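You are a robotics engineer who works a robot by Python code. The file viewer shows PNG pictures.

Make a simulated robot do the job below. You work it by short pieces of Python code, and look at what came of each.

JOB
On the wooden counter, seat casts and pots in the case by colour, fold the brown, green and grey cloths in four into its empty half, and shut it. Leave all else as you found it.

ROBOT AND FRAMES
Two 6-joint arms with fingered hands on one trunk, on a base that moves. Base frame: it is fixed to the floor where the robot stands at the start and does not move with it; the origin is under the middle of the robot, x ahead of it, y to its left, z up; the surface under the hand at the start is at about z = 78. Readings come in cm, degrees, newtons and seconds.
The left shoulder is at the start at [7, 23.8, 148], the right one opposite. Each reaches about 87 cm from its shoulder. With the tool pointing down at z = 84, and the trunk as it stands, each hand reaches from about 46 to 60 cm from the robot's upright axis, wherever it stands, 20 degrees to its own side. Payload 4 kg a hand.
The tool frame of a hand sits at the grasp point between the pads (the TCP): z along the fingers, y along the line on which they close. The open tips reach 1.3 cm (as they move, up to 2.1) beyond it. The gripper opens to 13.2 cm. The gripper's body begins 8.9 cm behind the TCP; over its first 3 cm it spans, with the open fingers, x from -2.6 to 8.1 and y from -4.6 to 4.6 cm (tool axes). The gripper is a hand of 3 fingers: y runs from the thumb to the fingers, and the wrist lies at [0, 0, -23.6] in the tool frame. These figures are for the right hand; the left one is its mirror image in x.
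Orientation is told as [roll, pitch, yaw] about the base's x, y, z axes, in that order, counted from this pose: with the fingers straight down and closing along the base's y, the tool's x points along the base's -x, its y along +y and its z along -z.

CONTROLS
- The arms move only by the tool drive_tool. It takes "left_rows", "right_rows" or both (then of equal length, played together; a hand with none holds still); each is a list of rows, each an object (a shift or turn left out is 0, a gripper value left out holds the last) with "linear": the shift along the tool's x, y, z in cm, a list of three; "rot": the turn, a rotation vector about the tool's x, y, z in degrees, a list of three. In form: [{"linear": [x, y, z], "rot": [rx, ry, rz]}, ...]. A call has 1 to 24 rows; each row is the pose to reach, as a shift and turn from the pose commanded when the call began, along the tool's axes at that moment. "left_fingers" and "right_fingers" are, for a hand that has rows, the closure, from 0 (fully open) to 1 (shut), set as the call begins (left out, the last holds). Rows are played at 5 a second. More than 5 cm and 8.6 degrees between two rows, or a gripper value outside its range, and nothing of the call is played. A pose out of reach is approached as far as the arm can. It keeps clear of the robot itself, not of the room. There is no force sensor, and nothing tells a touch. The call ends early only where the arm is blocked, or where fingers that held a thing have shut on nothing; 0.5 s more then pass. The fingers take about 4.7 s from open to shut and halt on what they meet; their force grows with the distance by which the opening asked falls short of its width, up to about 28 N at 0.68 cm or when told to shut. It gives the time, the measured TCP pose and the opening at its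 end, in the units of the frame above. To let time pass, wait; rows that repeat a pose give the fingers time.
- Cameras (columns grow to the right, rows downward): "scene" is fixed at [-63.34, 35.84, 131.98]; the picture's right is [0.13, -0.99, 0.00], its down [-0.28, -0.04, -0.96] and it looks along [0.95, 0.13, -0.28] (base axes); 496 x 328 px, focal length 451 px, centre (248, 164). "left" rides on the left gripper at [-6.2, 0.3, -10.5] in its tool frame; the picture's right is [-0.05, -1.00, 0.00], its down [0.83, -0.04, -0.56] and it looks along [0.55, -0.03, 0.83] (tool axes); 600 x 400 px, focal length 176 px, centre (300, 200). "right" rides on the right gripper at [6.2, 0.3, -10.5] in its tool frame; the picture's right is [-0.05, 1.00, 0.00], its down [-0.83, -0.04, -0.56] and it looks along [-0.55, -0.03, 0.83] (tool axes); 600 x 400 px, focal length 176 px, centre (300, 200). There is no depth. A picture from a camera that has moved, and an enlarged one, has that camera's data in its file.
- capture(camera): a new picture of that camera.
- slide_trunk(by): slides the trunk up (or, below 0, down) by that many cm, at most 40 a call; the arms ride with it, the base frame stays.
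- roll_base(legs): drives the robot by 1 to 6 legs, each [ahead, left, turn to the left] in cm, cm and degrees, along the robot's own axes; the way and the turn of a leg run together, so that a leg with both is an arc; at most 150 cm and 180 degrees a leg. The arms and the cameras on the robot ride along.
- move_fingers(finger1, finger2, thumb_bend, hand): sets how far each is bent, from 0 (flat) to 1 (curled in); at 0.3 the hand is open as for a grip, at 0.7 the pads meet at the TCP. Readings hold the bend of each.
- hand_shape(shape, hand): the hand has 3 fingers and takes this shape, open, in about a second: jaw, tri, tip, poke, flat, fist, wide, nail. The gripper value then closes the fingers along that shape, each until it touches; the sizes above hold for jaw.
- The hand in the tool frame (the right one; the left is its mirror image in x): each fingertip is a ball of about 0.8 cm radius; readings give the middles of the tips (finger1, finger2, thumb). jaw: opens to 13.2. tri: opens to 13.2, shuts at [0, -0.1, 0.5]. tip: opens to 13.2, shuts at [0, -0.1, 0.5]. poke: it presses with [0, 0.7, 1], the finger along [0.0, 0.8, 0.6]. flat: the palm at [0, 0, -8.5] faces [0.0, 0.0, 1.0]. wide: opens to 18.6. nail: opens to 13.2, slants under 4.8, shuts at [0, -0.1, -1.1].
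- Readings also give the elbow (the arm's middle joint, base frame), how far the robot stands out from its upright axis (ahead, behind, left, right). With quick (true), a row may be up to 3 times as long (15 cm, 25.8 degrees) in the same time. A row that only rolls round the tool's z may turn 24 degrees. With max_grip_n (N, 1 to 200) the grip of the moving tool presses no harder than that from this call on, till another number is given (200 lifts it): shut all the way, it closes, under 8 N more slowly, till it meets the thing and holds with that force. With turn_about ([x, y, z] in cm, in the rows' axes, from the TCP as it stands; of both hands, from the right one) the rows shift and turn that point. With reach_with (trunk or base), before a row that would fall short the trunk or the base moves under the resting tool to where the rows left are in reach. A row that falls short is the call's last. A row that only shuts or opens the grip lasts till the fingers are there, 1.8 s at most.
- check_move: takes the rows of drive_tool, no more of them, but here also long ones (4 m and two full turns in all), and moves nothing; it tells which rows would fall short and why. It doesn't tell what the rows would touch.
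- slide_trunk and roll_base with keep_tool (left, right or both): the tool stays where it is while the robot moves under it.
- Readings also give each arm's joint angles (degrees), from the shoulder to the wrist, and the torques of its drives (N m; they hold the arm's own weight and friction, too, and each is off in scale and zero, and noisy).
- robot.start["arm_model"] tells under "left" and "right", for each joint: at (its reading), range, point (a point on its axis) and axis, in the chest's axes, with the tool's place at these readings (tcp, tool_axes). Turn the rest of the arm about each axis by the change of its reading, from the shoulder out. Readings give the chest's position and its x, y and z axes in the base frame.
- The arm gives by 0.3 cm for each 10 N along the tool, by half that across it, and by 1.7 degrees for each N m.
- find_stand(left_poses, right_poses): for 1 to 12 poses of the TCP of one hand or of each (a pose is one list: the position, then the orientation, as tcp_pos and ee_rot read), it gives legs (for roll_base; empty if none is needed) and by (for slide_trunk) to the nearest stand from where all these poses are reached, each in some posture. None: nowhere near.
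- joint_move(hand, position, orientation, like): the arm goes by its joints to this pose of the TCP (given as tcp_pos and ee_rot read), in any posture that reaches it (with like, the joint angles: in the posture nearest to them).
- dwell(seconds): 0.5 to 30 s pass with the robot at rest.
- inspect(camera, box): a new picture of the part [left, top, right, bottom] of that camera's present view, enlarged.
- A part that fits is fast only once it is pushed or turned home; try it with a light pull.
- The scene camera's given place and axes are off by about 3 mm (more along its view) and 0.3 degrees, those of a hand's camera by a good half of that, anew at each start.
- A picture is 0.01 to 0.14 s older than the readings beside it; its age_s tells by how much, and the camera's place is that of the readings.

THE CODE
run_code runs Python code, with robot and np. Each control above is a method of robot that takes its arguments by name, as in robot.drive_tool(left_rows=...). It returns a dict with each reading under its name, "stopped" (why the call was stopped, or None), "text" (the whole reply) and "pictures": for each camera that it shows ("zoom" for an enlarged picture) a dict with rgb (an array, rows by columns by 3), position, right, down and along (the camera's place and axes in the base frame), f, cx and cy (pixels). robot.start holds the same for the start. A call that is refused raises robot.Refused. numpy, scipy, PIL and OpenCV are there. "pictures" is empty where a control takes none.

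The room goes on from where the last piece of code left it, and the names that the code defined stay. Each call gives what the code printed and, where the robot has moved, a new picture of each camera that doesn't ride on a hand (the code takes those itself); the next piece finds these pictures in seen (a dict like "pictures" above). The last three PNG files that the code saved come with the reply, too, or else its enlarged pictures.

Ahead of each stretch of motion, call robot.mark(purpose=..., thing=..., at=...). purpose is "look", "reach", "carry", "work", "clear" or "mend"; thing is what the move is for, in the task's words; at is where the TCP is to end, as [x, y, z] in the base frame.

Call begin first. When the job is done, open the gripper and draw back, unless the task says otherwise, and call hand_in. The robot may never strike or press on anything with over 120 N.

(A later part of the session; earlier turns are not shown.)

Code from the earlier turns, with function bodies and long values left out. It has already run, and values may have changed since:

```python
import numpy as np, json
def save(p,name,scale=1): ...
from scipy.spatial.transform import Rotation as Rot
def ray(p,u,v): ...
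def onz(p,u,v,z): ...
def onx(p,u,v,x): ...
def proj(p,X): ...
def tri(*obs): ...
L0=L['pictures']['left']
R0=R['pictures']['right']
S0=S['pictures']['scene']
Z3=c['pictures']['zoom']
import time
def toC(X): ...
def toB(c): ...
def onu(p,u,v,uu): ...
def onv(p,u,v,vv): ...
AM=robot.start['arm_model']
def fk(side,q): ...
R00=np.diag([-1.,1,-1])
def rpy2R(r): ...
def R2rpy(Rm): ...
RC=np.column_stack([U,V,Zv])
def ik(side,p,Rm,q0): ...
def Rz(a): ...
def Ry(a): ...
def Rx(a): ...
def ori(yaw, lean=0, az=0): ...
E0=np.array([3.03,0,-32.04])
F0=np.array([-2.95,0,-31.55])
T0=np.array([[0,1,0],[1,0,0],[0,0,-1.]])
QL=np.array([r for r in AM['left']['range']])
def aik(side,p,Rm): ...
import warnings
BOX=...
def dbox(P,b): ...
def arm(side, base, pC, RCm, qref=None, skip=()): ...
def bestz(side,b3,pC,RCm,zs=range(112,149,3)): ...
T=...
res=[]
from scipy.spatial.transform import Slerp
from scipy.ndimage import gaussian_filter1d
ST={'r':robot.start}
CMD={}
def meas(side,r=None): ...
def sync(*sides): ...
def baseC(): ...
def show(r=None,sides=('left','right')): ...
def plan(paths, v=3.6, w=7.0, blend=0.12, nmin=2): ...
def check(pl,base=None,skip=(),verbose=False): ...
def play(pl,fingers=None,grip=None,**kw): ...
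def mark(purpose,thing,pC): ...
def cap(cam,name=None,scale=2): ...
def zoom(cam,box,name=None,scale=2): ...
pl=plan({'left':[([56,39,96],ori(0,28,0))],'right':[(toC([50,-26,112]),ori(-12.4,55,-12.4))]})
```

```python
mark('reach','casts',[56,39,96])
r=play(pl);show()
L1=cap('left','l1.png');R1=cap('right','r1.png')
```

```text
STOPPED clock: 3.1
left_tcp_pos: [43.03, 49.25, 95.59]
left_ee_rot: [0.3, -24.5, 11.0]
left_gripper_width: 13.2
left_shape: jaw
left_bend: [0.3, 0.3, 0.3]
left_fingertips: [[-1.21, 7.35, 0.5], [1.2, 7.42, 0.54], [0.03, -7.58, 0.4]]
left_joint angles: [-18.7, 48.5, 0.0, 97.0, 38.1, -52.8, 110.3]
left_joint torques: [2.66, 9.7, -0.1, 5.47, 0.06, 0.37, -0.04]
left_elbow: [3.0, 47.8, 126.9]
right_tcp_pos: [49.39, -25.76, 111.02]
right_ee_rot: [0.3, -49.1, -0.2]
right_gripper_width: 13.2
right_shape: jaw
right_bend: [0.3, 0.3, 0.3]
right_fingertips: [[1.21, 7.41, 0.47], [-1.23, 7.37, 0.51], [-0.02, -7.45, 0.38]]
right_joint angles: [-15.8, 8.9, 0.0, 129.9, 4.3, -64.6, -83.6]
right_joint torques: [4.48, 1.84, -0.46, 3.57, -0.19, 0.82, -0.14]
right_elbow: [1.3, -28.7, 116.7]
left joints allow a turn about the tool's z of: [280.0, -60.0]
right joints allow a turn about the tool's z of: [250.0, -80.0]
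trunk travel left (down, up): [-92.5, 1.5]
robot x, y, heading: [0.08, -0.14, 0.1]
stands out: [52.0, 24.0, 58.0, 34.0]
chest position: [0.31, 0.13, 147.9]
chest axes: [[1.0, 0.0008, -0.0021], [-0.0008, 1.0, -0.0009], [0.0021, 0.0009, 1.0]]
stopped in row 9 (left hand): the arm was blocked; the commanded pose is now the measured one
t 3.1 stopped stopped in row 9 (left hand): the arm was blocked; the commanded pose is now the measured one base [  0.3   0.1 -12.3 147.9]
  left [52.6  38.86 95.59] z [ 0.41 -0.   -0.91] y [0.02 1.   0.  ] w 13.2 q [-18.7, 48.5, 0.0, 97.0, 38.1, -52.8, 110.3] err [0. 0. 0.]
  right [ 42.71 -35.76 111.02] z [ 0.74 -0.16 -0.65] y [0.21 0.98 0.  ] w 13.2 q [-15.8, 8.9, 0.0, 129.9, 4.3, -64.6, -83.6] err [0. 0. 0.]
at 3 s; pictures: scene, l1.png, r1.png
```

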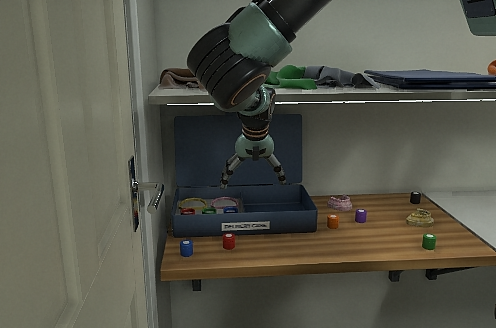

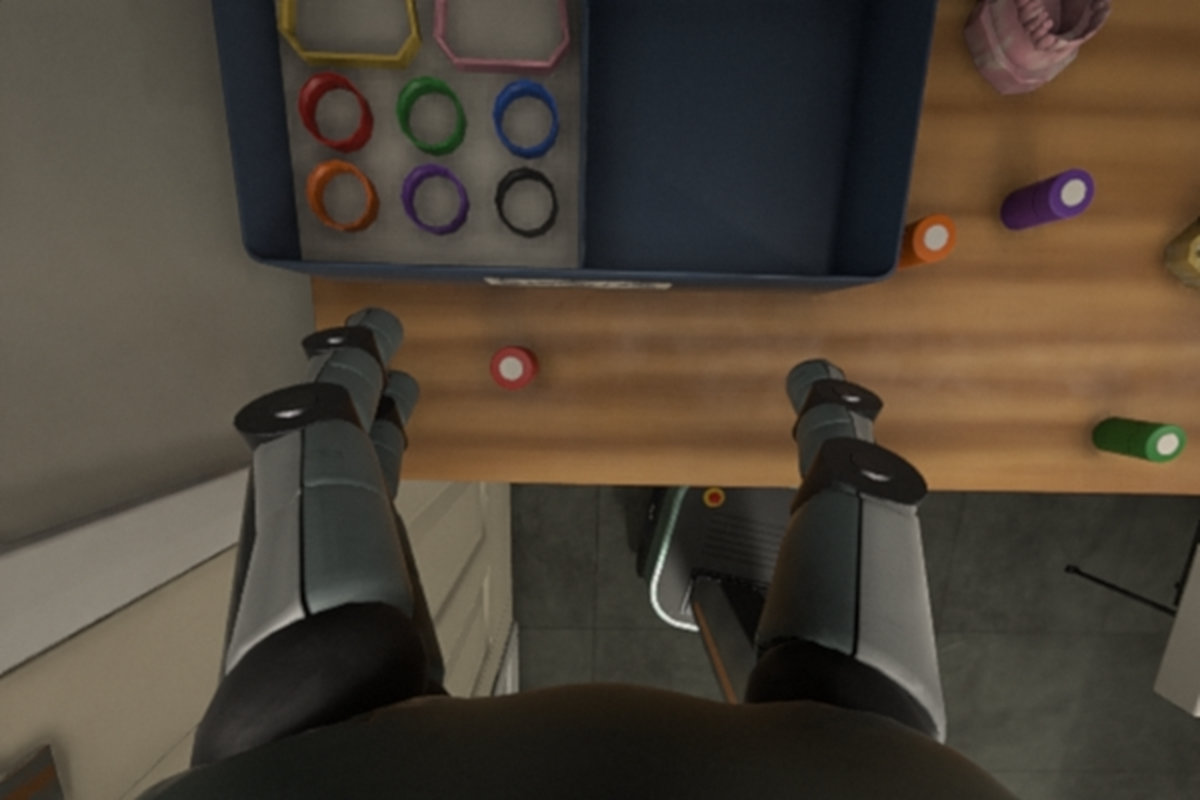

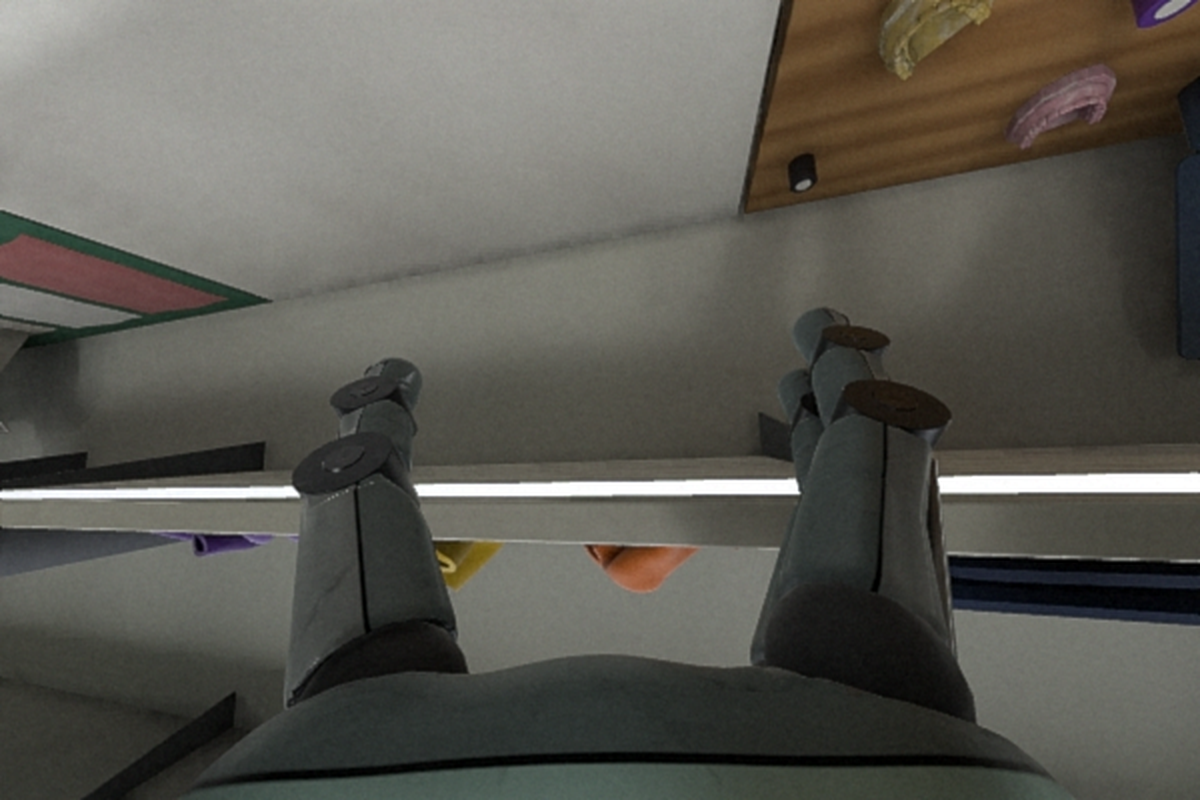

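```python
S1=seen['scene']
def lineuz(obs):
    A=[];b=[]
    for p,u,v in obs:
        o,d=ray(p,u,v);o=toC(o);d=toC(d);n=np.array([-d[2],d[0]]);n/=np.linalg.norm(n);A.append(n);b.append(n@o[[0,2]])
    A=np.array(A);b=np.array(b);x=np.linalg.lstsq(A,b,rcond=None)[0];return x,A@x-b
print('top edge',lineuz([(R1,780/2,548/2),(R1,1199/2,559/2),(R1,450/2,541/2),(Zsa,40.5,205),(Zsa,490,201),(Zsb,100,212),(Zsb,490,206)]))
print('low edge',lineuz([(R1,780/2,495/2),(R1,1199/2,493/2),(R1,450/2,498/2),(Zsa,44,247),(Zsa,490,242),(Zsb,100,245),(Zsb,490,240)]))
print(toC(R1['position']),toC(L1['position']))
p,Rm=meas('left');print('wrist',p-23.6*Rm[:,2])
zoom('scene',[170,0,340,200],'za.png');zoom('right',[380,180,600,330],'zb.png')
```

```text
top edge (array([ 48.16, 117.91]), array([ 0.03,  0.02, -0.05,  0.  ,  0.06,  0.01, -0.07]))
low edge (array([ 49.21, 115.86]), array([ 0.02, -0.02, -0.01,  0.02,  0.06, -0.04, -0.03]))
[ 31.12 -32.84 113.18] [ 53.77  39.23 107.64]
wrist [ 42.82  38.98 117.06]
at 3 s; pictures: za.png, zb.png
```

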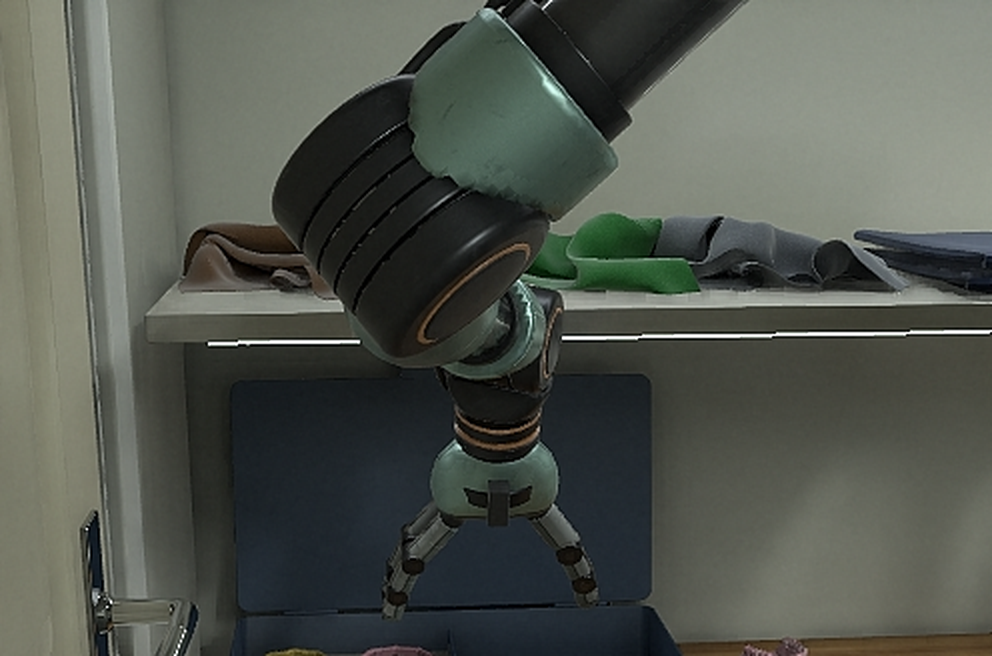

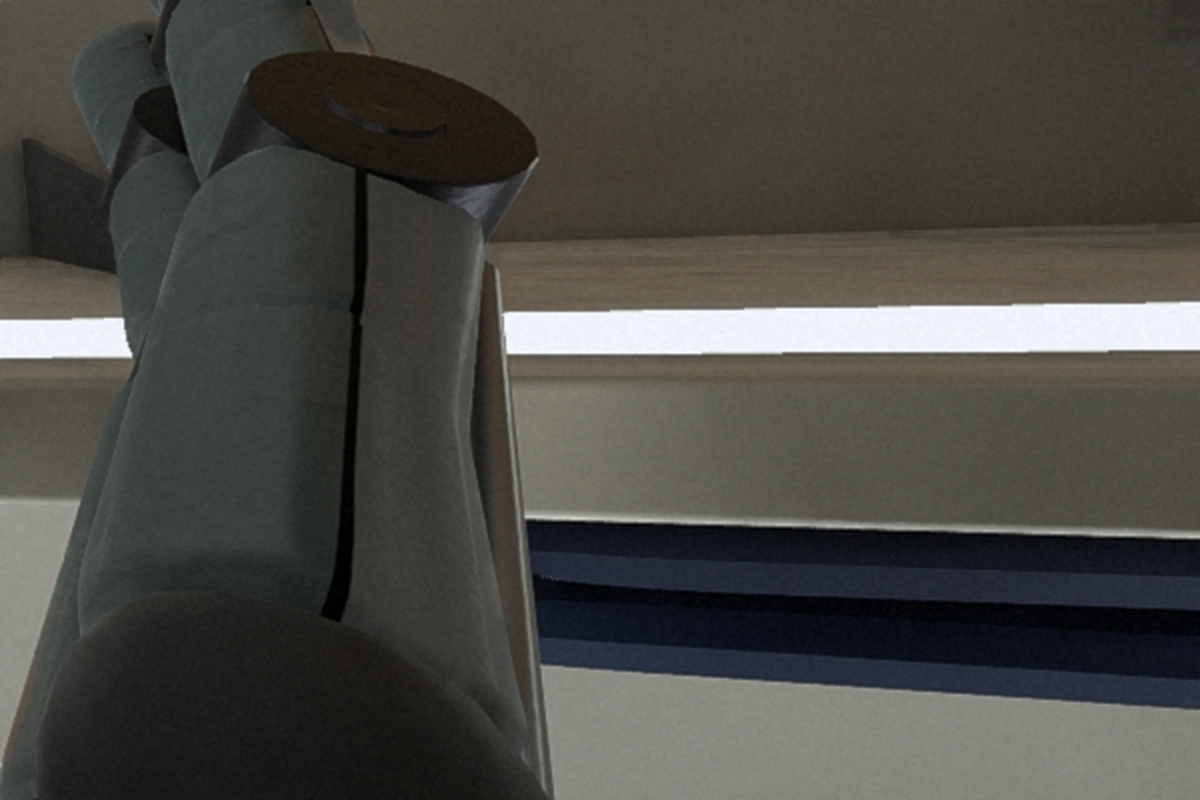

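```python
BOX['shelf']=([48.0,-150,115.7],[88,62.3,118.0])
BOX['bracket']=([58,-27,108],[88,-21,116])
ZL1=zoom('left',[130,0,310,140],'za.png');ZL2=zoom('left',[450,0,600,150],'zb.png');ZR1=zoom('right',[420,0,570,100],'zc.png')
for p in (ZL1,ZL2,ZR1): print(p['rgb'].shape,p['f'],p['cx'],p['cy'])
```

```text
(400, 600, 3) 504.3 528.6 571.4
(400, 600, 3) 470.7 -200.0 533.3
(400, 600, 3) 706.0 -480.0 800.0
at 3 s; pictures: za.png, zb.png, zc.png
```

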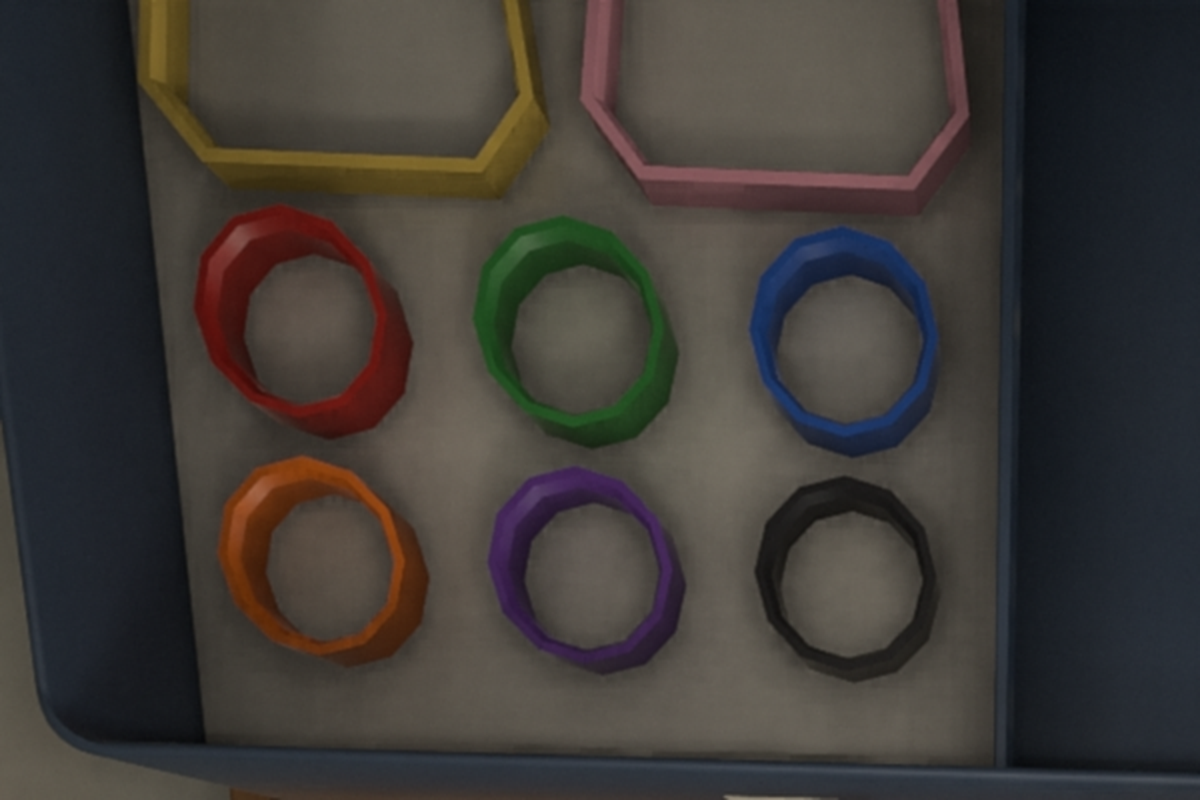

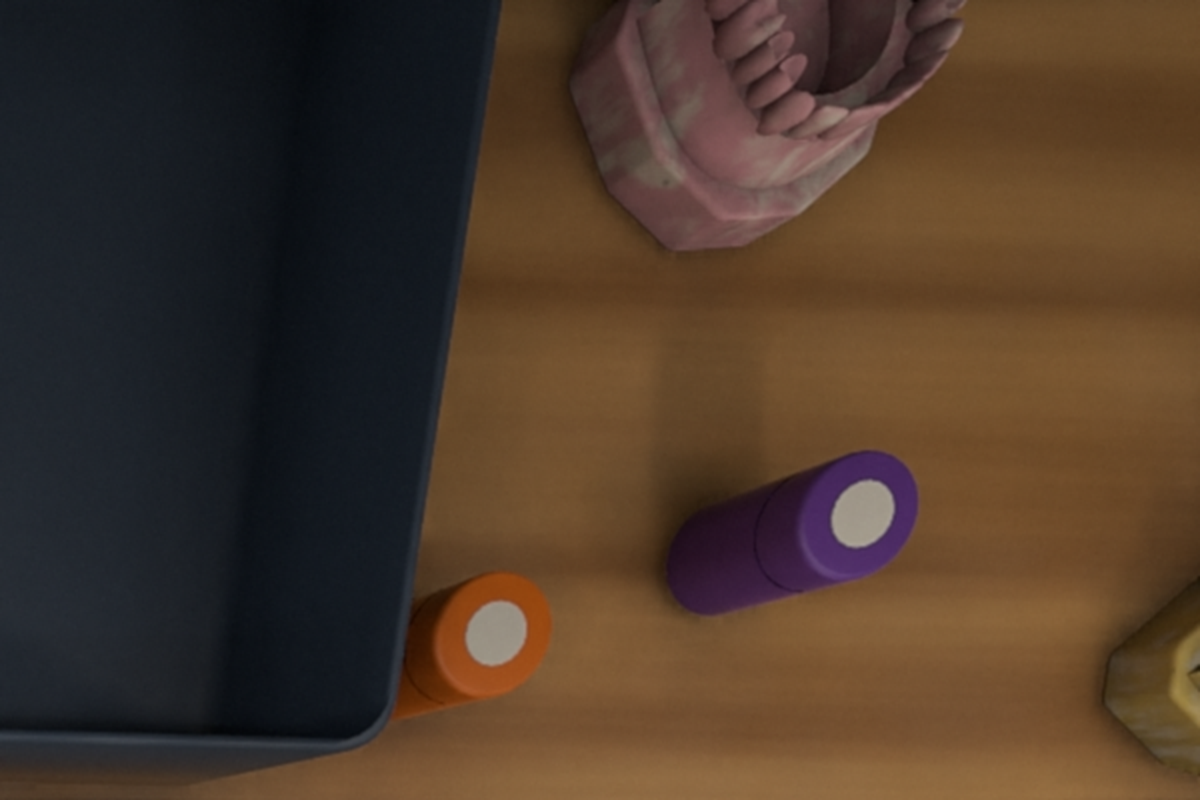

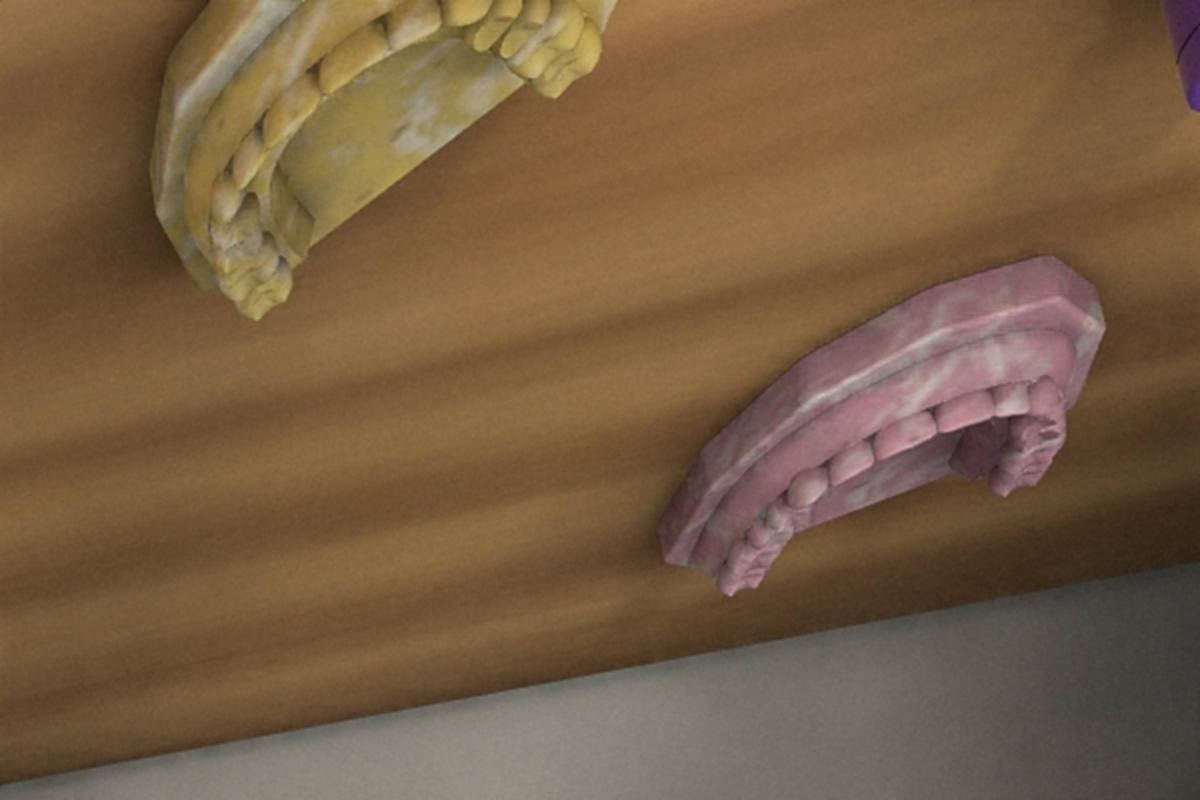

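```python
ZS1=zoom('scene',[170,185,250,225],'za.png');ZS2=zoom('scene',[315,185,375,225],'zb.png');ZS3=zoom('scene',[390,195,450,235],'zc.png')
```

```text
at 3 s; pictures: za.png, zb.png, zc.png
```

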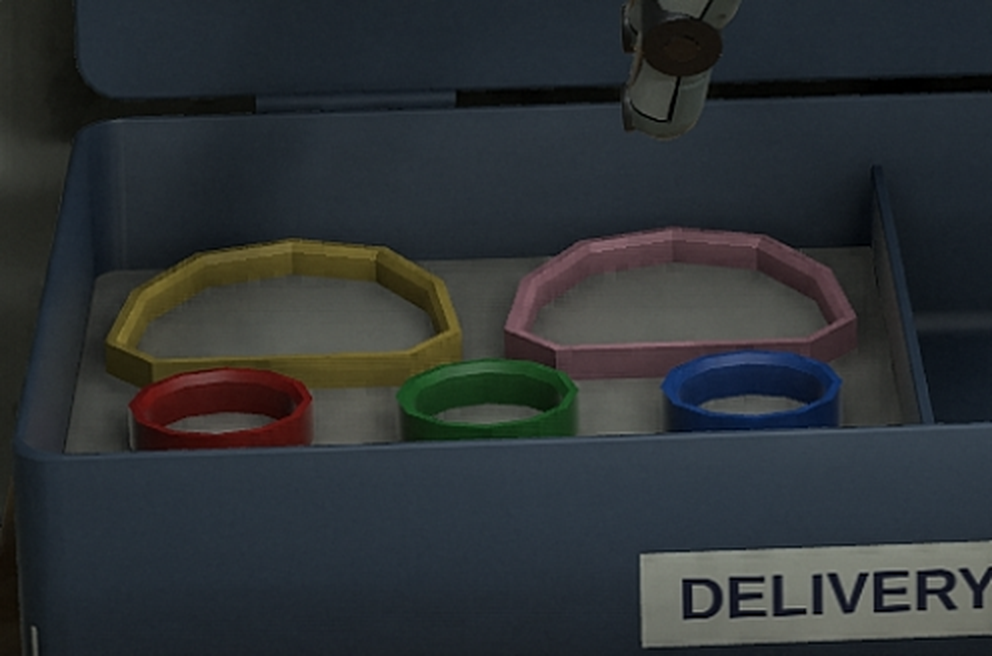

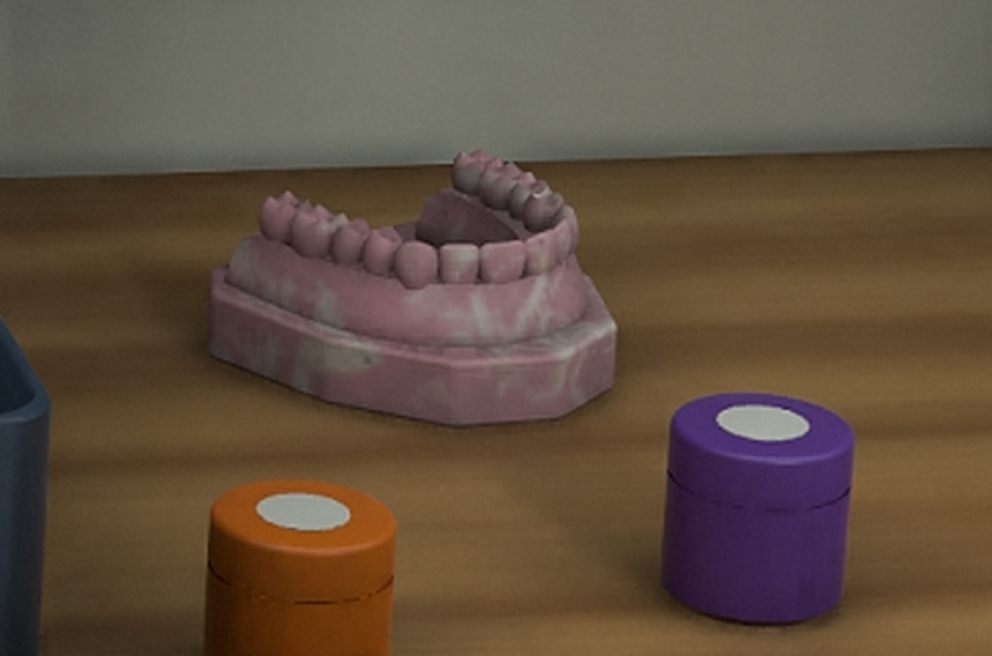

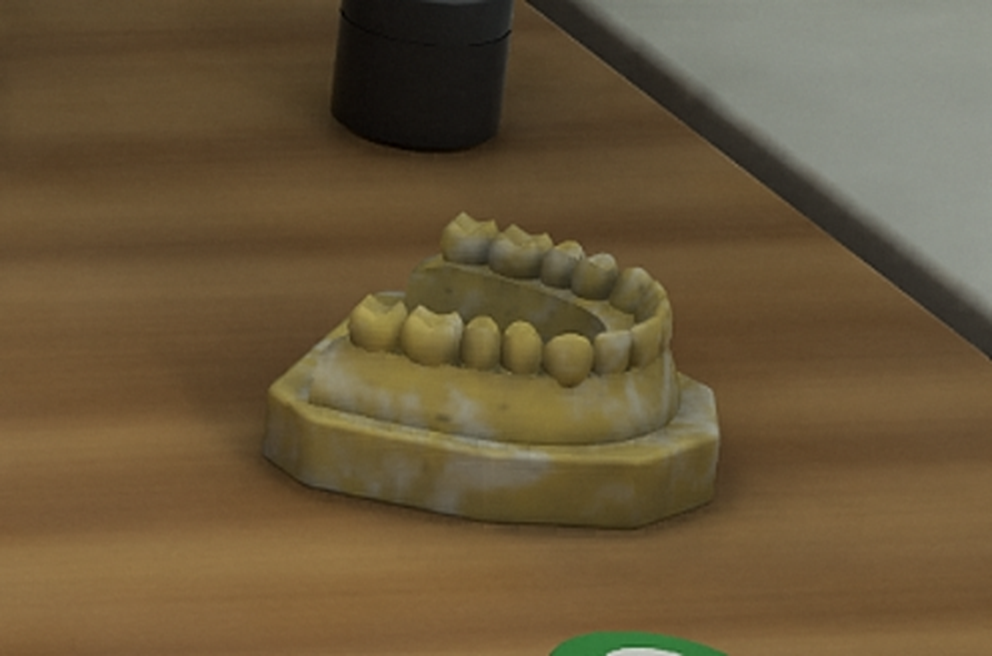

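```python
def T2(*obs):
    X,e=tri(*[(p,u/2,v/2) for p,u,v in obs]);return toC(X),e
def Z2_(p,pts,z): return np.array([toC(onz(p,u/2,v/2,z)) for u,v in pts])
yl=[(203,162),(486,170),(140,82),(536,100)];ys=[(150,366),(417,357),(107,346),(462,332)]
pk=[(641,181),(916,191),(582,98),(969,116)];ps=[(556,350),(816,341),(503,330),(857,317)]
for a_,b_ in zip(yl+pk,ys+ps): print(T2((ZL1,*a_),(ZS1,*b_)))
print('ring tops',T2((ZL1,289,312),(ZS1,222,399)),T2((ZL1,570,322),(ZS1,488,390)),T2((ZL1,845,332),(ZS1,752,381)))
print('floor',T2((ZL1,229,187),(ZS1,150,392)),T2((ZL1,919,213),(ZS1,816,367)),T2((ZL1,650,204),(ZS1,556,377)))
print('pot tops',T2((ZL2,863,513),(ZS2,763,423),(R0,996,411)),T2((ZL2,496,633),(ZS2,303,511),(R0,1107,368)))
print(T2((L1,511,369),(L0,447,57)),T2((L1,1169,444),(R0,911,284)),T2((R1,803,185),(R0,785,517),(Z3,717,136)))
print('pink molars',T2((ZR1,1003,490),(ZS2,280,198)),T2((ZR1,730,590),(ZS2,473,156)))
print('yel molars',T2((ZR1,560,90),(ZS3,375,301)),T2((ZR1,258,312),(ZS3,464,218)))
print('pink base S',Z2_(ZS2,[(208,358),(330,403),(457,426),(555,418),(613,387)],78))
print('pink base L',Z2_(ZL2,[(570,85),(607,190),(670,251),(745,246)],78))
print('pink base R',Z2_(ZR1,[(1095,288),(1050,255),(930,287),(812,352),(708,443),(660,530)],78))
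print('yel base S',Z2_(ZS3,[(263,452),(303,485),(462,521),(638,528),(712,503)],78))
print('yel base R',Z2_(ZR1,[(150,165),(172,53)],78))
```

```text
(array([70.96, 57.81, 81.8 ]), [0.33, 0.33])
(array([71.03, 51.57, 81.78]), [0.4, 0.4])
(array([72.4 , 58.94, 81.82]), [0.38, 0.38])
(array([72.47, 50.47, 81.77]), [0.34, 0.34])
(array([70.99, 48.23, 81.79]), [0.34, 0.34])
(array([71.13, 42.07, 81.69]), [0.4, 0.4])
(array([72.58, 49.48, 81.73]), [0.34, 0.34])
(array([72.72, 40.93, 81.62]), [0.35, 0.35])
ring tops (array([67.88, 55.98, 82.15]), [0.34, 0.34]) (array([67.98, 49.84, 82.06]), [0.33, 0.33]) (array([68.09, 43.69, 81.96]), [0.34, 0.34])
floor (array([70.97, 57.83, 81.11]), [0.31, 0.31]) (array([71.14, 42.07, 81.01]), [0.4, 0.4]) (array([70.99, 48.26, 81.11]), [0.36, 0.36])
pot tops (array([64.95,  5.6 , 81.39]), [0.21, 0.27, 0.19]) (array([61.78, 14.81, 81.38]), [0.24, 0.27, 0.2])
(array([51.76, 45.17, 82.07]), [0.05, 0.05]) (array([47.12, -6.19, 81.46]), [0.12, 0.12]) (array([ 77.25, -16.8 ,  81.81]), [0.09, 0.03, 0.11])
pink molars (array([77.01, 10.9 , 81.35]), [0.1, 0.1]) (array([78.97,  6.52, 81.35]), [0.11, 0.11])
yel molars (array([61.71, -8.62, 81.6 ]), [0.2, 0.2]) (array([ 65.22, -11.88,  81.57]), [0.15, 0.15])
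pink base S [[76.91 12.14 78.  ]
 [74.47 10.39 78.  ]
 [73.15  8.3  78.  ]
 [73.38  6.33 78.  ]
 [74.8   4.75 78.  ]]
pink base L [[77.05 12.52 78.  ]
 [74.55 10.98 78.  ]
 [73.09  8.86 78.  ]
 [73.29  6.73 78.  ]]
pink base R [[74.83 11.43 78.  ]
 [73.4   9.33 78.  ]
 [73.54  7.14 78.  ]
 [74.84  5.79 78.  ]
 [77.4   5.41 78.  ]
 [80.67  6.58 78.  ]]
yel base S [[ 62.97  -7.61  78.  ]
 [ 61.53  -7.72  78.  ]
 [ 59.83  -9.84  78.  ]
 [ 59.29 -12.76  78.  ]
 [ 60.19 -14.55  78.  ]]
yel base R [[ 64.62 -13.79  78.  ]
 [ 62.25 -14.42  78.  ]]
at 3 s; pictures: none, as the robot has not moved
```

```python
ZLid=zoom('scene',[160,95,330,205],'za.png')
print('left wall floor line',Z2_(ZL1,[(205,742),(170,390),(133,20)],80.9))
print('divider',Z2_(ZL1,[(997,760),(1006,10)],80.9),Z2_(ZL1,[(1008,760),(1020,10)],83))
print('rim',Z2_(ZL1,[(45,700),(3,420),(300,752),(1100,782)],84.4),Z2_(ZL2,[(385,700),(497,5),(100,740)],84.4))
print('divider top',toC(onv(ZS1,877/2,167/2,39.6)),toC(onu(ZS1,877/2,167/2,80.8)))
print('lid top R',toC(onv(S0,905/3,343/3,20.0)),toC(onv(S0,523/3,350/3,59.5)))
print('lid',T2((R1,1178,357),(S0,2*905/3,2*343/3)),T2((R1,1178,165),(S0,2*906/3,2*545/3)))
```

```text
left wall floor line [[59.09 60.21 80.9 ]
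 [67.02 60.17 80.9 ]
 [74.54 60.13 80.9 ]]
divider [[59.2  40.48 80.9 ]
 [75.46 40.52 80.9 ]] [[58.78 40.13 83.  ]
 [73.76 40.13 83.  ]]
rim [[59.16 60.77 84.4 ]
 [64.62 60.89 84.4 ]
 [58.24 55.45 84.4 ]
 [58.09 38.04 84.4 ]] [[59.26 20.32 84.4 ]
 [73.44 20.16 84.4 ]
 [58.16 27.05 84.4 ]]
divider top [79.81 39.6  82.81] [80.8  39.53 82.44]
lid top R [ 84.09  20.   106.58] [ 82.37  59.5  106.78]
lid (array([ 84.04,  20.01, 106.49]), [0.11, 0.11]) (array([80.18, 20.02, 85.85]), [0.26, 0.26])
at 3 s; pictures: za.png
```

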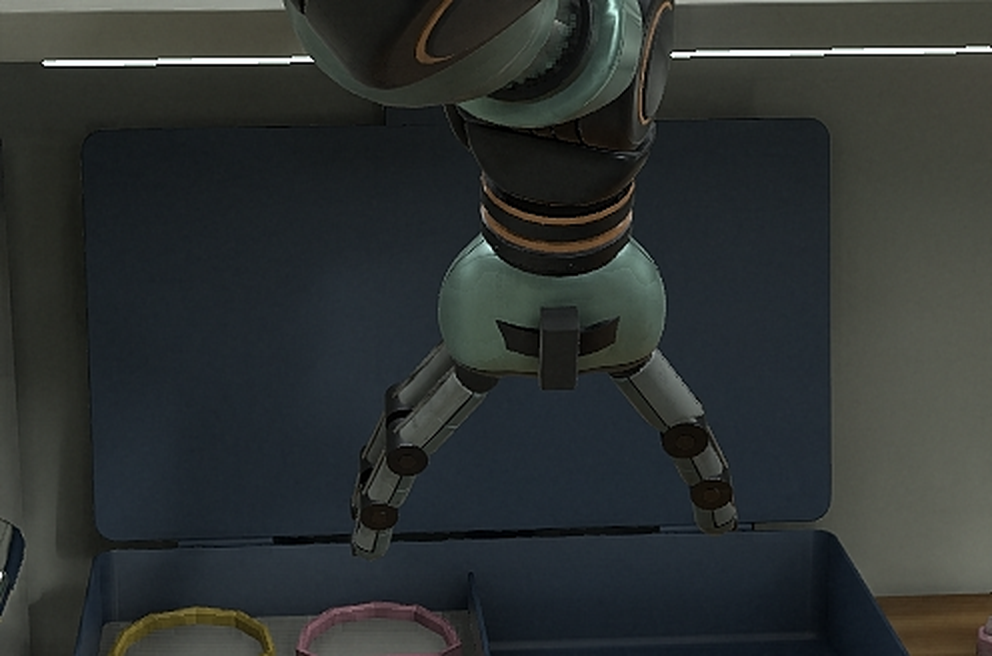

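```python
BOX['lid']=([82,20,84],[87,60,108]);BOX['case']=([58.5,20,78],[80.8,60.5,84.4])
def armg(side,base,pC,RCm,qref=None,skip=()):
    Rb=Rz(base[2]);t=np.array([base[0],base[1],base[3]]);pC=np.array(pC,float)
    sols=[s_ for s_ in aik(side,Rb.T@(pC-t),Rb.T@RCm) if s_[0][1]<90]
    if not sols: return None
    s_=max(sols,key=lambda o:o[1]) if qref is None else min(sols,key=lambda o:np.abs(o[0]-qref).sum())
    q,mg,S_,E_,W_=s_;S_,E_,W_=[Rb@x+t for x in (S_,E_,W_)]
    sg=-1 if side=='left' else 1
    pts=[(S_+(E_-S_)*k,r) for k,r in ((0,7),(.25,6.3),(.5,5.5),(.75,6),(1,7))]+[(E_+(W_-E_)*k,r) for k,r in ((.2,5.8),(.4,5),(.55,4),(.7,4.4),(.85,4.4),(1,4.6))]
    pts+=[(pC+RCm@np.array(o),r) for o,r in (([0,0,-18],3.5),([0,0,-12],4.6),([sg*6.2,0,-10.5],2.1))]
    P=np.array([p for p,r in pts]);r=np.array([r for p,r in pts]);best=(99,None)
    for n,b_ in BOX.items():
        if n in skip: continue
        d=dbox(P,b_)-r;i=d.argmin()
        if d[i]<best[0]: best=(round(float(d[i]),1),(n,int(i)))
    return q.round(0),round(float(min(mg,q[3]-22)),1),best[0],best[1]
arm=armg
def sc(r): return -99 if r is None else min(r[1]/2,r[2])
def bestof(base,opts):
    o=[(sc(arm('left',base,p,R_,skip=('lid',))),k) for k,(p,R_) in enumerate(opts)];return max(o)
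def pot(u,v,z,azs,lean=15): return [([u,v,z],ori(a_,lean,a_)) for a_ in azs]
TT={'pink':[([76.7,8.4,81],ori(-156,10,-156))],'yel':[([62.4,-11,81],ori(-133,10,-133))],
 'sy':[([73.6,55,85],ori(0,10,0))],'sp':[([73.6,45.4,85],ori(0,10,0))],
 'black':pot(77.2,-16.8,82,(-60,-40,-20)),'green':pot(47,-6.4,82,(-80,-60,-40)),'purple':pot(65,5.5,82,(-60,-30)),
 'red':pot(51.8,45.1,82,(0,30,60)),'blue':pot(48.9,55.7,82,(0,30,60)),'so':pot(62.7,56.2,85,(10,30)),'sk':pot(62.7,43.8,85,(10,30))}
res=[]
for bu in (12,16,20,24,28):
  for bv in (-6,0,6,12):
    for h in (-55,-45,-35,-25):
      for z in (112,118,124):
        s_={k:round(bestof((bu,bv,h,z),o)[0],1) for k,o in TT.items()}
        res.append((sum(min(x,2.5) if x>-20 else -20 for x in s_.values()),bu,bv,h,z,s_))
res.sort(key=lambda x:-x[0])
for r_ in res[:12]: print(r_)
```

```text
(-98.7, 12, -6, -25, 124, {'pink': 1.9, 'yel': -0.7, 'sy': -5.5, 'sp': -99, 'black': 5.4, 'green': 0.6, 'purple': 6.3, 'red': -99, 'blue': -99, 'so': -99, 'sk': -99})
(-113.69999999999999, 12, 0, -35, 124, {'pink': 1.8, 'yel': -0.1, 'sy': -99, 'sp': -99, 'black': 4.1, 'green': -0.4, 'purple': 6.3, 'red': -99, 'blue': -99, 'so': -99, 'sk': -99})
(-115.30000000000001, 12, 6, -45, 124, {'pink': -1.1, 'yel': 0.9, 'sy': -99, 'sp': -99, 'black': 2.4, 'green': 0.8, 'purple': 1.7, 'red': -99, 'blue': -99, 'so': -99, 'sk': -99})
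(-119.5, 12, 12, -45, 124, {'pink': -0.4, 'yel': 2.0, 'sy': -99, 'sp': -99, 'black': 1.8, 'green': -5.4, 'purple': 5.8, 'red': -99, 'blue': -99, 'so': -99, 'sk': -99})
(-120.6, 12, 6, -35, 124, {'pink': 1.9, 'yel': 1.4, 'sy': -99, 'sp': -99, 'black': 3.7, 'green': -8.9, 'purple': 6.3, 'red': -99, 'blue': -99, 'so': -99, 'sk': -99})
(-121.9, 12, -6, -35, 124, {'pink': 1.7, 'yel': -0.2, 'sy': -99, 'sp': -99, 'black': 4.3, 'green': 0.8, 'purple': -6.7, 'red': -99, 'blue': -99, 'so': -99, 'sk': -99})
(-122.2, 12, 0, -25, 124, {'pink': 1.9, 'yel': 1.1, 'sy': -99, 'sp': -99, 'black': 4.1, 'green': -10.2, 'purple': 6.3, 'red': -99, 'blue': -99, 'so': -99, 'sk': -99})
(-122.6, 16, -6, -25, 124, {'pink': 1.7, 'yel': -1.6, 'sy': -99, 'sp': -99, 'black': 4.5, 'green': -7.7, 'purple': 6.3, 'red': -99, 'blue': -99, 'so': -99, 'sk': -99})
(-122.8, 12, 6, -45, 118, {'pink': 1.9, 'yel': -3.8, 'sy': -99, 'sp': -99, 'black': 4.2, 'green': -3.0, 'purple': -0.4, 'red': -99, 'blue': -99, 'so': -99, 'sk': -99})
(-123.30000000000001, 12, 12, -55, 124, {'pink': -4.7, 'yel': 2.8, 'sy': -99, 'sp': -99, 'black': 0.8, 'green': 4.4, 'purple': -4.4, 'red': -99, 'blue': -99, 'so': -99, 'sk': -99})
(-124.6, 12, 0, -35, 118, {'pink': 0.2, 'yel': -5.0, 'sy': -99, 'sp': -99, 'black': 5.4, 'green': -4.8, 'purple': 6.3, 'red': -99, 'blue': -99, 'so': -99, 'sk': -99})
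(-124.80000000000001, 12, -6, -25, 118, {'pink': -1.1, 'yel': -5.5, 'sy': -99, 'sp': -99, 'black': 5.4, 'green': -3.2, 'purple': 6.3, 'red': -99, 'blue': -99, 'so': -99, 'sk': -99})
at 3 s; pictures: none, as the robot has not moved
```

```python
def pot2(u,v,z,azs,lean=20): return [([u,v,z],ori(a_,lean,a_)) for a_ in azs]
TT={'pink':[([76.7,8.4,81],ori(-156,10,-156))],'yel':[([62.4,-11,81],ori(-133,10,-133))],
 'sy':[([73.6,55,85],ori(0,10,0))],'sp':[([73.6,45.4,85],ori(0,10,0))],
 'black':pot2(77.2,-16.8,82,(-60,-20)),'green':pot2(47,-6.4,82,(-80,-50)),'purple':pot2(65,5.5,82,(-70,-30)),'orange':pot2(61.7,14.8,82,(-60,-20,10)),
 'red':pot2(51.8,45.1,82,(0,40,80)),'blue':pot2(48.9,55.7,82,(0,40,80)),'so':pot2(62.7,56.2,86,(20,)),'sk':pot2(62.7,43.8,86,(20,))}
HS=list(range(-50,31,10));res=[]
t0=time.time()
for bu in (8,14,20):
  for bv in (-4,4,12):
      for z in (120,126,132):
        tab={k:[bestof((bu,bv,h,z),o)[0] for h in HS] for k,o in TT.items()}
        s_=sum(max(min(max(v),1.8),-10) for v in tab.values())
        res.append((s_,bu,bv,z,{k:[h for h,x in zip(HS,v) if x>1.0] for k,v in tab.items()}))
res.sort(key=lambda x:-x[0])
for r_ in res[:12]: print(r_)
print(time.time()-t0)
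```

```text
(21.6, 8, 12, 120, {'pink': [-50, -40, -30], 'yel': [-30], 'sy': [0, 10], 'sp': [-10, 0, 10], 'black': [-50, -40], 'green': [-50], 'purple': [-50, -40, -30, -20, -10], 'orange': [-40, -30, -20, -10], 'red': [0, 10, 20], 'blue': [10, 20, 30], 'so': [10, 20, 30], 'sk': [0, 10, 20]})
(21.5, 8, 4, 120, {'pink': [-40, -30, -20], 'yel': [-50, -20], 'sy': [-20, -10, 0], 'sp': [-20, -10, 0, 10], 'black': [-50, -40, -30, -20], 'green': [-40], 'purple': [-40, -30, -20, -10], 'orange': [-30, -20, -10, 0], 'red': [0, 10, 20, 30], 'blue': [10, 20, 30], 'so': [10, 20, 30], 'sk': [0, 10, 20, 30]})
(21.150000000000002, 14, 4, 126, {'pink': [-30, -20], 'yel': [-50, -40, -30], 'sy': [-10, 0], 'sp': [-10, 0, 10], 'black': [-50, -40, -30, -20], 'green': [-50], 'purple': [-40, -30, -20, -10], 'orange': [-40, -30, -20, -10, 0], 'red': [10, 20, 30], 'blue': [10, 20, 30], 'so': [10, 20, 30], 'sk': [0, 10, 20, 30]})
(20.3, 8, 12, 126, {'pink': [], 'yel': [-50, -40, -30], 'sy': [0], 'sp': [-10, 0, 10], 'black': [-50, -40], 'green': [-50], 'purple': [-50, -40, -30, -20, -10], 'orange': [-40, -30, -20, -10], 'red': [0, 10, 20], 'blue': [10, 20, 30], 'so': [10, 20, 30], 'sk': [0, 10, 20]})
(20.2, 8, -4, 120, {'pink': [-40, -30, -20], 'yel': [-50], 'sy': [], 'sp': [-20, -10, 0], 'black': [-50, -40, -30, -20, -10], 'green': [-30], 'purple': [-30, -20, -10, 0], 'orange': [-20, -10, 0, 10], 'red': [0, 10, 20, 30], 'blue': [0, 10, 20, 30], 'so': [0, 10, 20], 'sk': [0, 10, 20, 30]})
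(19.8, 14, -4, 126, {'pink': [-30, -20, -10], 'yel': [-40, -20], 'sy': [], 'sp': [-10, 0, 10], 'black': [-40, -30, -20, -10], 'green': [-30], 'purple': [-30, -20, -10, 0], 'orange': [-30, -20, -10, 0, 10], 'red': [0, 10, 20, 30], 'blue': [0, 10, 20, 30], 'so': [0, 10, 20, 30], 'sk': [0, 10, 20, 30]})
(19.7, 8, 4, 126, {'pink': [], 'yel': [-50, -40, -30, -20], 'sy': [], 'sp': [-20, -10, 0], 'black': [-50, -40, -30], 'green': [-50, -40], 'purple': [-40, -30, -20, -10, 0], 'orange': [-40, -30, -20, -10, 0], 'red': [0, 10, 20, 30], 'blue': [10, 20, 30], 'so': [10, 20, 30], 'sk': [0, 10, 20, 30]})
(17.4, 14, -4, 120, {'pink': [-10, 0], 'yel': [], 'sy': [-10, 0], 'sp': [-10, 0, 10], 'black': [-50, -40, -30, -20], 'green': [], 'purple': [-30, -20, -10, 0], 'orange': [-20, -10, 0, 10], 'red': [0, 10, 20, 30], 'blue': [10, 20, 30], 'so': [0, 10, 20, 30], 'sk': [0, 10, 20, 30]})
(17.2, 20, -4, 126, {'pink': [-10, 0], 'yel': [], 'sy': [0, 10], 'sp': [0, 10, 20], 'black': [-30, -20], 'green': [], 'purple': [-30, -20, -10, 0], 'orange': [-20, -10, 0, 10], 'red': [0, 10, 20, 30], 'blue': [10, 20, 30], 'so': [10, 20, 30], 'sk': [10, 20, 30]})
(16.5, 14, 12, 126, {'pink': [], 'yel': [-50, -40, -30], 'sy': [0, 10], 'sp': [-10, 0, 10, 20], 'black': [-40], 'green': [], 'purple': [-50, -40, -30, -20], 'orange': [-40, -30, -20, -10], 'red': [0, 10, 20], 'blue': [10, 20, 30], 'so': [10, 20, 30], 'sk': [0, 10, 20]})
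(15.5, 20, -4, 132, {'pink': [], 'yel': [-40, -30], 'sy': [], 'sp': [0, 10], 'black': [-30, -20], 'green': [-50, -40], 'purple': [-30, -20, -10, 0], 'orange': [-30, -20, -10, 0, 10], 'red': [0, 10, 20, 30], 'blue': [0, 10, 20, 30], 'so': [10, 20, 30], 'sk': [0, 10, 20, 30]})
(15.100000000000001, 8, -4, 126, {'pink': [-30], 'yel': [-50, -40, -30, -20, -10], 'sy': [], 'sp': [-10], 'black': [-50, -40, -30, -20], 'green': [-40, -30, -20], 'purple': [-30, -20, -10, 0, 10], 'orange': [-30, -20, -10, 0, 10, 20], 'red': [-10, 0, 10, 20, 30], 'blue': [0, 10, 20, 30], 'so': [0, 10, 20], 'sk': [-10, 0, 10, 20, 30]})
1.1741764545440674
at 3 s; pictures: none, as the robot has not moved
```

```python
def pot3(u,v,z,azs,lean=20): return [([u,v,z],ori(a_,lean,a_)) for a_ in azs]
PICK={'pink':[([76.7,8.4,81.2],ori(-156,10,-156))],'yel':[([62.4,-11,81.2],ori(-133,10,-133))],
 'black':pot3(77.2,-16.8,82,(-80,-60,-40,-20,0)),'green':pot3(47,-6.4,82,(-110,-90,-70,-50,-30)),'purple':pot3(65,5.5,82,(-70,-45,-20,0)),'orange':pot3(61.7,14.8,82,(-60,-40,-20,0,20))}
PLACE={'sy':[([73.6,55,85],ori(0,10,0))],'sp':[([73.6,45.4,85],ori(0,10,0))],
 'red':pot3(51.8,45.1,82,(0,30,60,90)),'blue':pot3(48.9,55.7,82,(0,30,60,90)),'so':pot3(62.7,56.2,86,(15,30)),'sk':pot3(62.7,43.8,86,(15,30))}
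HS=list(range(-45,16,5));res=[]
for bu in (4,6,8,10,12):
  for bv in (-6,-3,0,3,6):
      for z in (118,121,124):
        tab={k:np.array([bestof((bu,bv,h,z),o)[0] for h in HS]) for k,o in {**PICK,**PLACE}.items()}
        a_=np.min([tab[k] for k in PICK],axis=0);b_=np.min([tab[k] for k in PLACE],axis=0)
        res.append((min(a_.max(),b_.max()),a_.max(),b_.max(),bu,bv,z,HS[a_.argmax()],HS[b_.argmax()],{k:(min([h for h,x in zip(HS,v) if x>1.0] or [99]),max([h for h,x in zip(HS,v) if x>1.0] or [99])) for k,v in tab.items()}))
res.sort(key=lambda x:-x[0])
for r_ in res[:14]: print(r_)
print('floor things',toC(onz(L1,1070/2,570/2,0)),toC(onz(R0,158/2,52/2,0)),toC(onz(L0,1145/2,303/2,0)))
```

```text
(np.float64(0.6), np.float64(0.6), np.float64(1.2), 12, 6, 124, -40, 10, {'pink': (-35, -20), 'yel': (-35, -25), 'black': (-45, -20), 'green': (-45, -40), 'purple': (-45, -5), 'orange': (-35, 0), 'sy': (-10, 10), 'sp': (-15, 15), 'red': (0, 15), 'blue': (10, 15), 'so': (10, 15), 'sk': (-5, 15)})
(np.float64(0.3), np.float64(0.3), np.float64(1.3), 12, 3, 124, -35, 5, {'pink': (-35, -15), 'yel': (-25, -25), 'black': (-45, -15), 'green': (-45, -35), 'purple': (-45, -5), 'orange': (-35, 5), 'sy': (-15, 5), 'sp': (-15, 15), 'red': (-5, 15), 'blue': (5, 15), 'so': (5, 15), 'sk': (-10, 15)})
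(np.float64(0.05), np.float64(0.05), np.float64(0.1), 12, 0, 124, -30, 0, {'pink': (-35, -15), 'yel': (-45, -20), 'black': (-45, -15), 'green': (-45, -35), 'purple': (-40, 0), 'orange': (-35, 10), 'sy': (-10, 0), 'sp': (-15, 10), 'red': (-10, 15), 'blue': (5, 15), 'so': (-5, 15), 'sk': (-5, 15)})
(np.float64(0.0), np.float64(0.15), np.float64(0.0), 8, 6, 121, -35, 5, {'pink': (-45, -20), 'yel': (-30, -20), 'black': (-45, -25), 'green': (-45, -35), 'purple': (-45, -5), 'orange': (-40, 5), 'sy': (-15, 0), 'sp': (-20, 10), 'red': (-5, 15), 'blue': (10, 15), 'so': (5, 15), 'sk': (-5, 15)})
(np.float64(-0.3), np.float64(0.85), np.float64(-0.3), 10, 3, 124, -35, 0, {'pink': (-40, -20), 'yel': (-45, -20), 'black': (-45, -20), 'green': (-45, -35), 'purple': (-45, 0), 'orange': (-35, 5), 'sy': (-15, 0), 'sp': (-20, 10), 'red': (-5, 15), 'blue': (5, 15), 'so': (5, 15), 'sk': (-10, 15)})
(np.float64(-0.3), np.float64(1.4), np.float64(-0.3), 10, 6, 124, -35, 5, {'pink': (-40, -25), 'yel': (-45, -25), 'black': (-45, -25), 'green': (-45, -35), 'purple': (-45, -5), 'orange': (-40, 0), 'sy': (-15, 5), 'sp': (-20, 10), 'red': (0, 15), 'blue': (10, 15), 'so': (5, 15), 'sk': (-5, 15)})
(np.float64(-0.4), np.float64(1.0), np.float64(-0.4), 6, 6, 121, -35, 0, {'pink': (-45, -25), 'yel': (-30, -20), 'black': (-45, -25), 'green': (-45, -35), 'purple': (-45, -5), 'orange': (-40, 5), 'sy': (-20, -5), 'sp': (-25, 5), 'red': (-5, 15), 'blue': (5, 15), 'so': (5, 15), 'sk': (-5, 15)})
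(np.float64(-1.0), np.float64(-1.0), np.float64(-0.5), 6, 6, 118, -30, 0, {'pink': (-45, -25), 'yel': (-25, -20), 'black': (-45, -25), 'green': (-45, -40), 'purple': (-45, -5), 'orange': (-40, 5), 'sy': (-20, 0), 'sp': (-25, 5), 'red': (-5, 15), 'blue': (5, 15), 'so': (5, 15), 'sk': (-5, 15)})
(np.float64(-1.1), np.float64(1.9), np.float64(-1.1), 8, 6, 124, -40, 0, {'pink': (-45, -30), 'yel': (-45, -20), 'black': (-45, -25), 'green': (-45, -30), 'purple': (-45, -5), 'orange': (-40, 5), 'sy': (-20, -5), 'sp': (-20, 5), 'red': (-5, 15), 'blue': (5, 15), 'so': (5, 15), 'sk': (-5, 15)})
(np.float64(-1.15), np.float64(-1.15), np.float64(0.45), 10, 6, 121, -40, 5, {'pink': (-45, -15), 'yel': (-25, -25), 'black': (-45, -20), 'green': (-45, -40), 'purple': (-45, -5), 'orange': (-40, 0), 'sy': (-10, 5), 'sp': (-15, 15), 'red': (0, 15), 'blue': (10, 15), 'so': (5, 15), 'sk': (-5, 15)})
(np.float64(-1.2), np.float64(-0.0), np.float64(-1.2), 8, 3, 121, -30, 0, {'pink': (-45, -20), 'yel': (-25, -20), 'black': (-45, -20), 'green': (-45, -35), 'purple': (-45, 0), 'orange': (-35, 5), 'sy': (-20, -5), 'sp': (-20, 10), 'red': (0, 15), 'blue': (10, 15), 'so': (5, 15), 'sk': (-5, 15)})
(np.float64(-1.25), np.float64(-1.25), np.float64(2.1), 12, 6, 121, -35, 10, {'pink': (-40, -10), 'yel': (-25, -25), 'black': (-45, -20), 'green': (-45, -45), 'purple': (-45, -10), 'orange': (-40, 0), 'sy': (-5, 10), 'sp': (-10, 15), 'red': (0, 15), 'blue': (10, 15), 'so': (10, 15), 'sk': (0, 15)})
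(np.float64(-1.4), np.float64(-0.05), np.float64(-1.4), 12, -3, 124, -25, 0, {'pink': (-35, -10), 'yel': (-45, -45), 'black': (-45, -10), 'green': (-45, -30), 'purple': (-35, 5), 'orange': (-30, 15), 'sy': (99, 99), 'sp': (-15, 10), 'red': (-5, 15), 'blue': (0, 15), 'so': (-5, 15), 'sk': (-5, 15)})
(np.float64(-1.5), np.float64(0.65), np.float64(-1.5), 10, 0, 124, -30, 0, {'pink': (-40, -20), 'yel': (-45, -20), 'black': (-45, -15), 'green': (-45, -30), 'purple': (-40, 0), 'orange': (-35, 10), 'sy': (-15, -10), 'sp': (-15, 5), 'red': (-10, 15), 'blue': (0, 15), 'so': (-5, 15), 'sk': (-10, 15)})
floor things [ -19.11 -125.3     0.  ] [ -17.19 -124.34   -0.  ] [ -18.62 -124.76    0.  ]
at 3 s; pictures: none, as the robot has not moved
```

```python
def simbase(side,p,R_,b0,b1,keep):
    out=[];q=None
    for k in np.linspace(0,1,6):
        b=np.array(b0)+(np.array(b1)-np.array(b0))*k
        if keep: pp,RR=np.array(p,float),R_
        else:
            dR=Rz(b[2]-b0[2]);pp=dR@(np.array(p,float)-[b0[0],b0[1],b0[3]])+[b[0],b[1],b[3]];RR=dR@R_
        r=arm(side,b,pp,RR,qref=q);q=r[0] if r else None;out.append((pp.round(1),r))
    return out
pA=([50,13,87.5],ori(-75,22,0));pR=(toC([48,-30,115]),ori(-12.4,55,-12.4))
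pl=plan({'left':[([50,33,90],ori(-20,26,0)),pA],'right':[((CMD['right'][0]+pR[0])/2,pR[1]),pR]},w=7.5)
check(pl)
b0=baseC();b1=(b0[0],b0[1],b0[2],124);b2=(12,3,-18,124)
for o in simbase('left',*pA,b0,b1,True): print(o)
for o in simbase('left',*pA,b1,b2,False): print(o)
```

```text
left 11 rows; clearance (1.3, ('shelf', 10), 0) margin (19.2, 10, array([ -7.,  -4.,   0.,  90.,  -9., -62.,  29.])) max dq 9.0 end q [ -7.  -4.   0.  90.  -9. -62.  29.]
right 11 rows; clearance (10.0, ('shelf', 12), 0) margin (8.5, 10, array([-22.,  33.,   0., 136.,   8., -57., -62.])) max dq 4.0 end q [-22.  33.   0. 136.   8. -57. -62.]
(array([50. , 13. , 87.5]), (array([ -7.,  -4.,   0.,  90.,  -9., -62.,  29.]), 19.2, 4.7, ('shelf', 10)))
(array([50. , 13. , 87.5]), (array([ -8.,  -4.,   0., 100.,  -9., -71.,  27.]), 18.5, 4.7, ('shelf', 10)))
(array([50. , 13. , 87.5]), (array([ -8.,  -5.,   0., 109.,  -9., -79.,  26.]), 17.7, 4.7, ('shelf', 10)))
(array([50. , 13. , 87.5]), (array([ -6.,  -6.,   0., 116., -10., -88.,  24.]), 16.7, 4.7, ('shelf', 10)))
(array([50. , 13. , 87.5]), (array([ -3.,  -7.,   0., 122., -11., -97.,  22.]), 15.6, 4.7, ('shelf', 10)))
(array([50. , 13. , 87.5]), (array([   1.,   -9.,    0.,  127.,  -13., -106.,   20.]), 9.2, 4.7, ('shelf', 10)))
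(array([50. , 13. , 87.5]), (array([   1.,   -9.,    0.,  127.,  -13., -106.,   20.]), 9.2, 4.7, ('shelf', 10)))
(array([52.6, 12.6, 87.5]), (array([   1.,   -9.,    0.,  127.,  -13., -106.,   20.]), 9.2, 3.0, ('shelf', 10)))
(array([55.1, 12.2, 87.5]), (array([   1.,   -9.,    0.,  127.,  -13., -106.,   20.]), 9.2, 1.9, ('shelf', 10)))
(array([57.7, 11.8, 87.5]), (array([   1.,   -9.,    0.,  127.,  -13., -106.,   20.]), 9.2, 1.7, ('shelf', 10)))
(array([60.2, 11.4, 87.5]), (array([   1.,   -9.,    0.,  127.,  -13., -106.,   20.]), 9.2, 1.7, ('shelf', 10)))
(array([62.7, 10.9, 87.5]), (array([   1.,   -9.,    0.,  127.,  -13., -106.,   20.]), 9.2, 1.7, ('shelf', 10)))
at 3 s; pictures: none, as the robot has not moved
```

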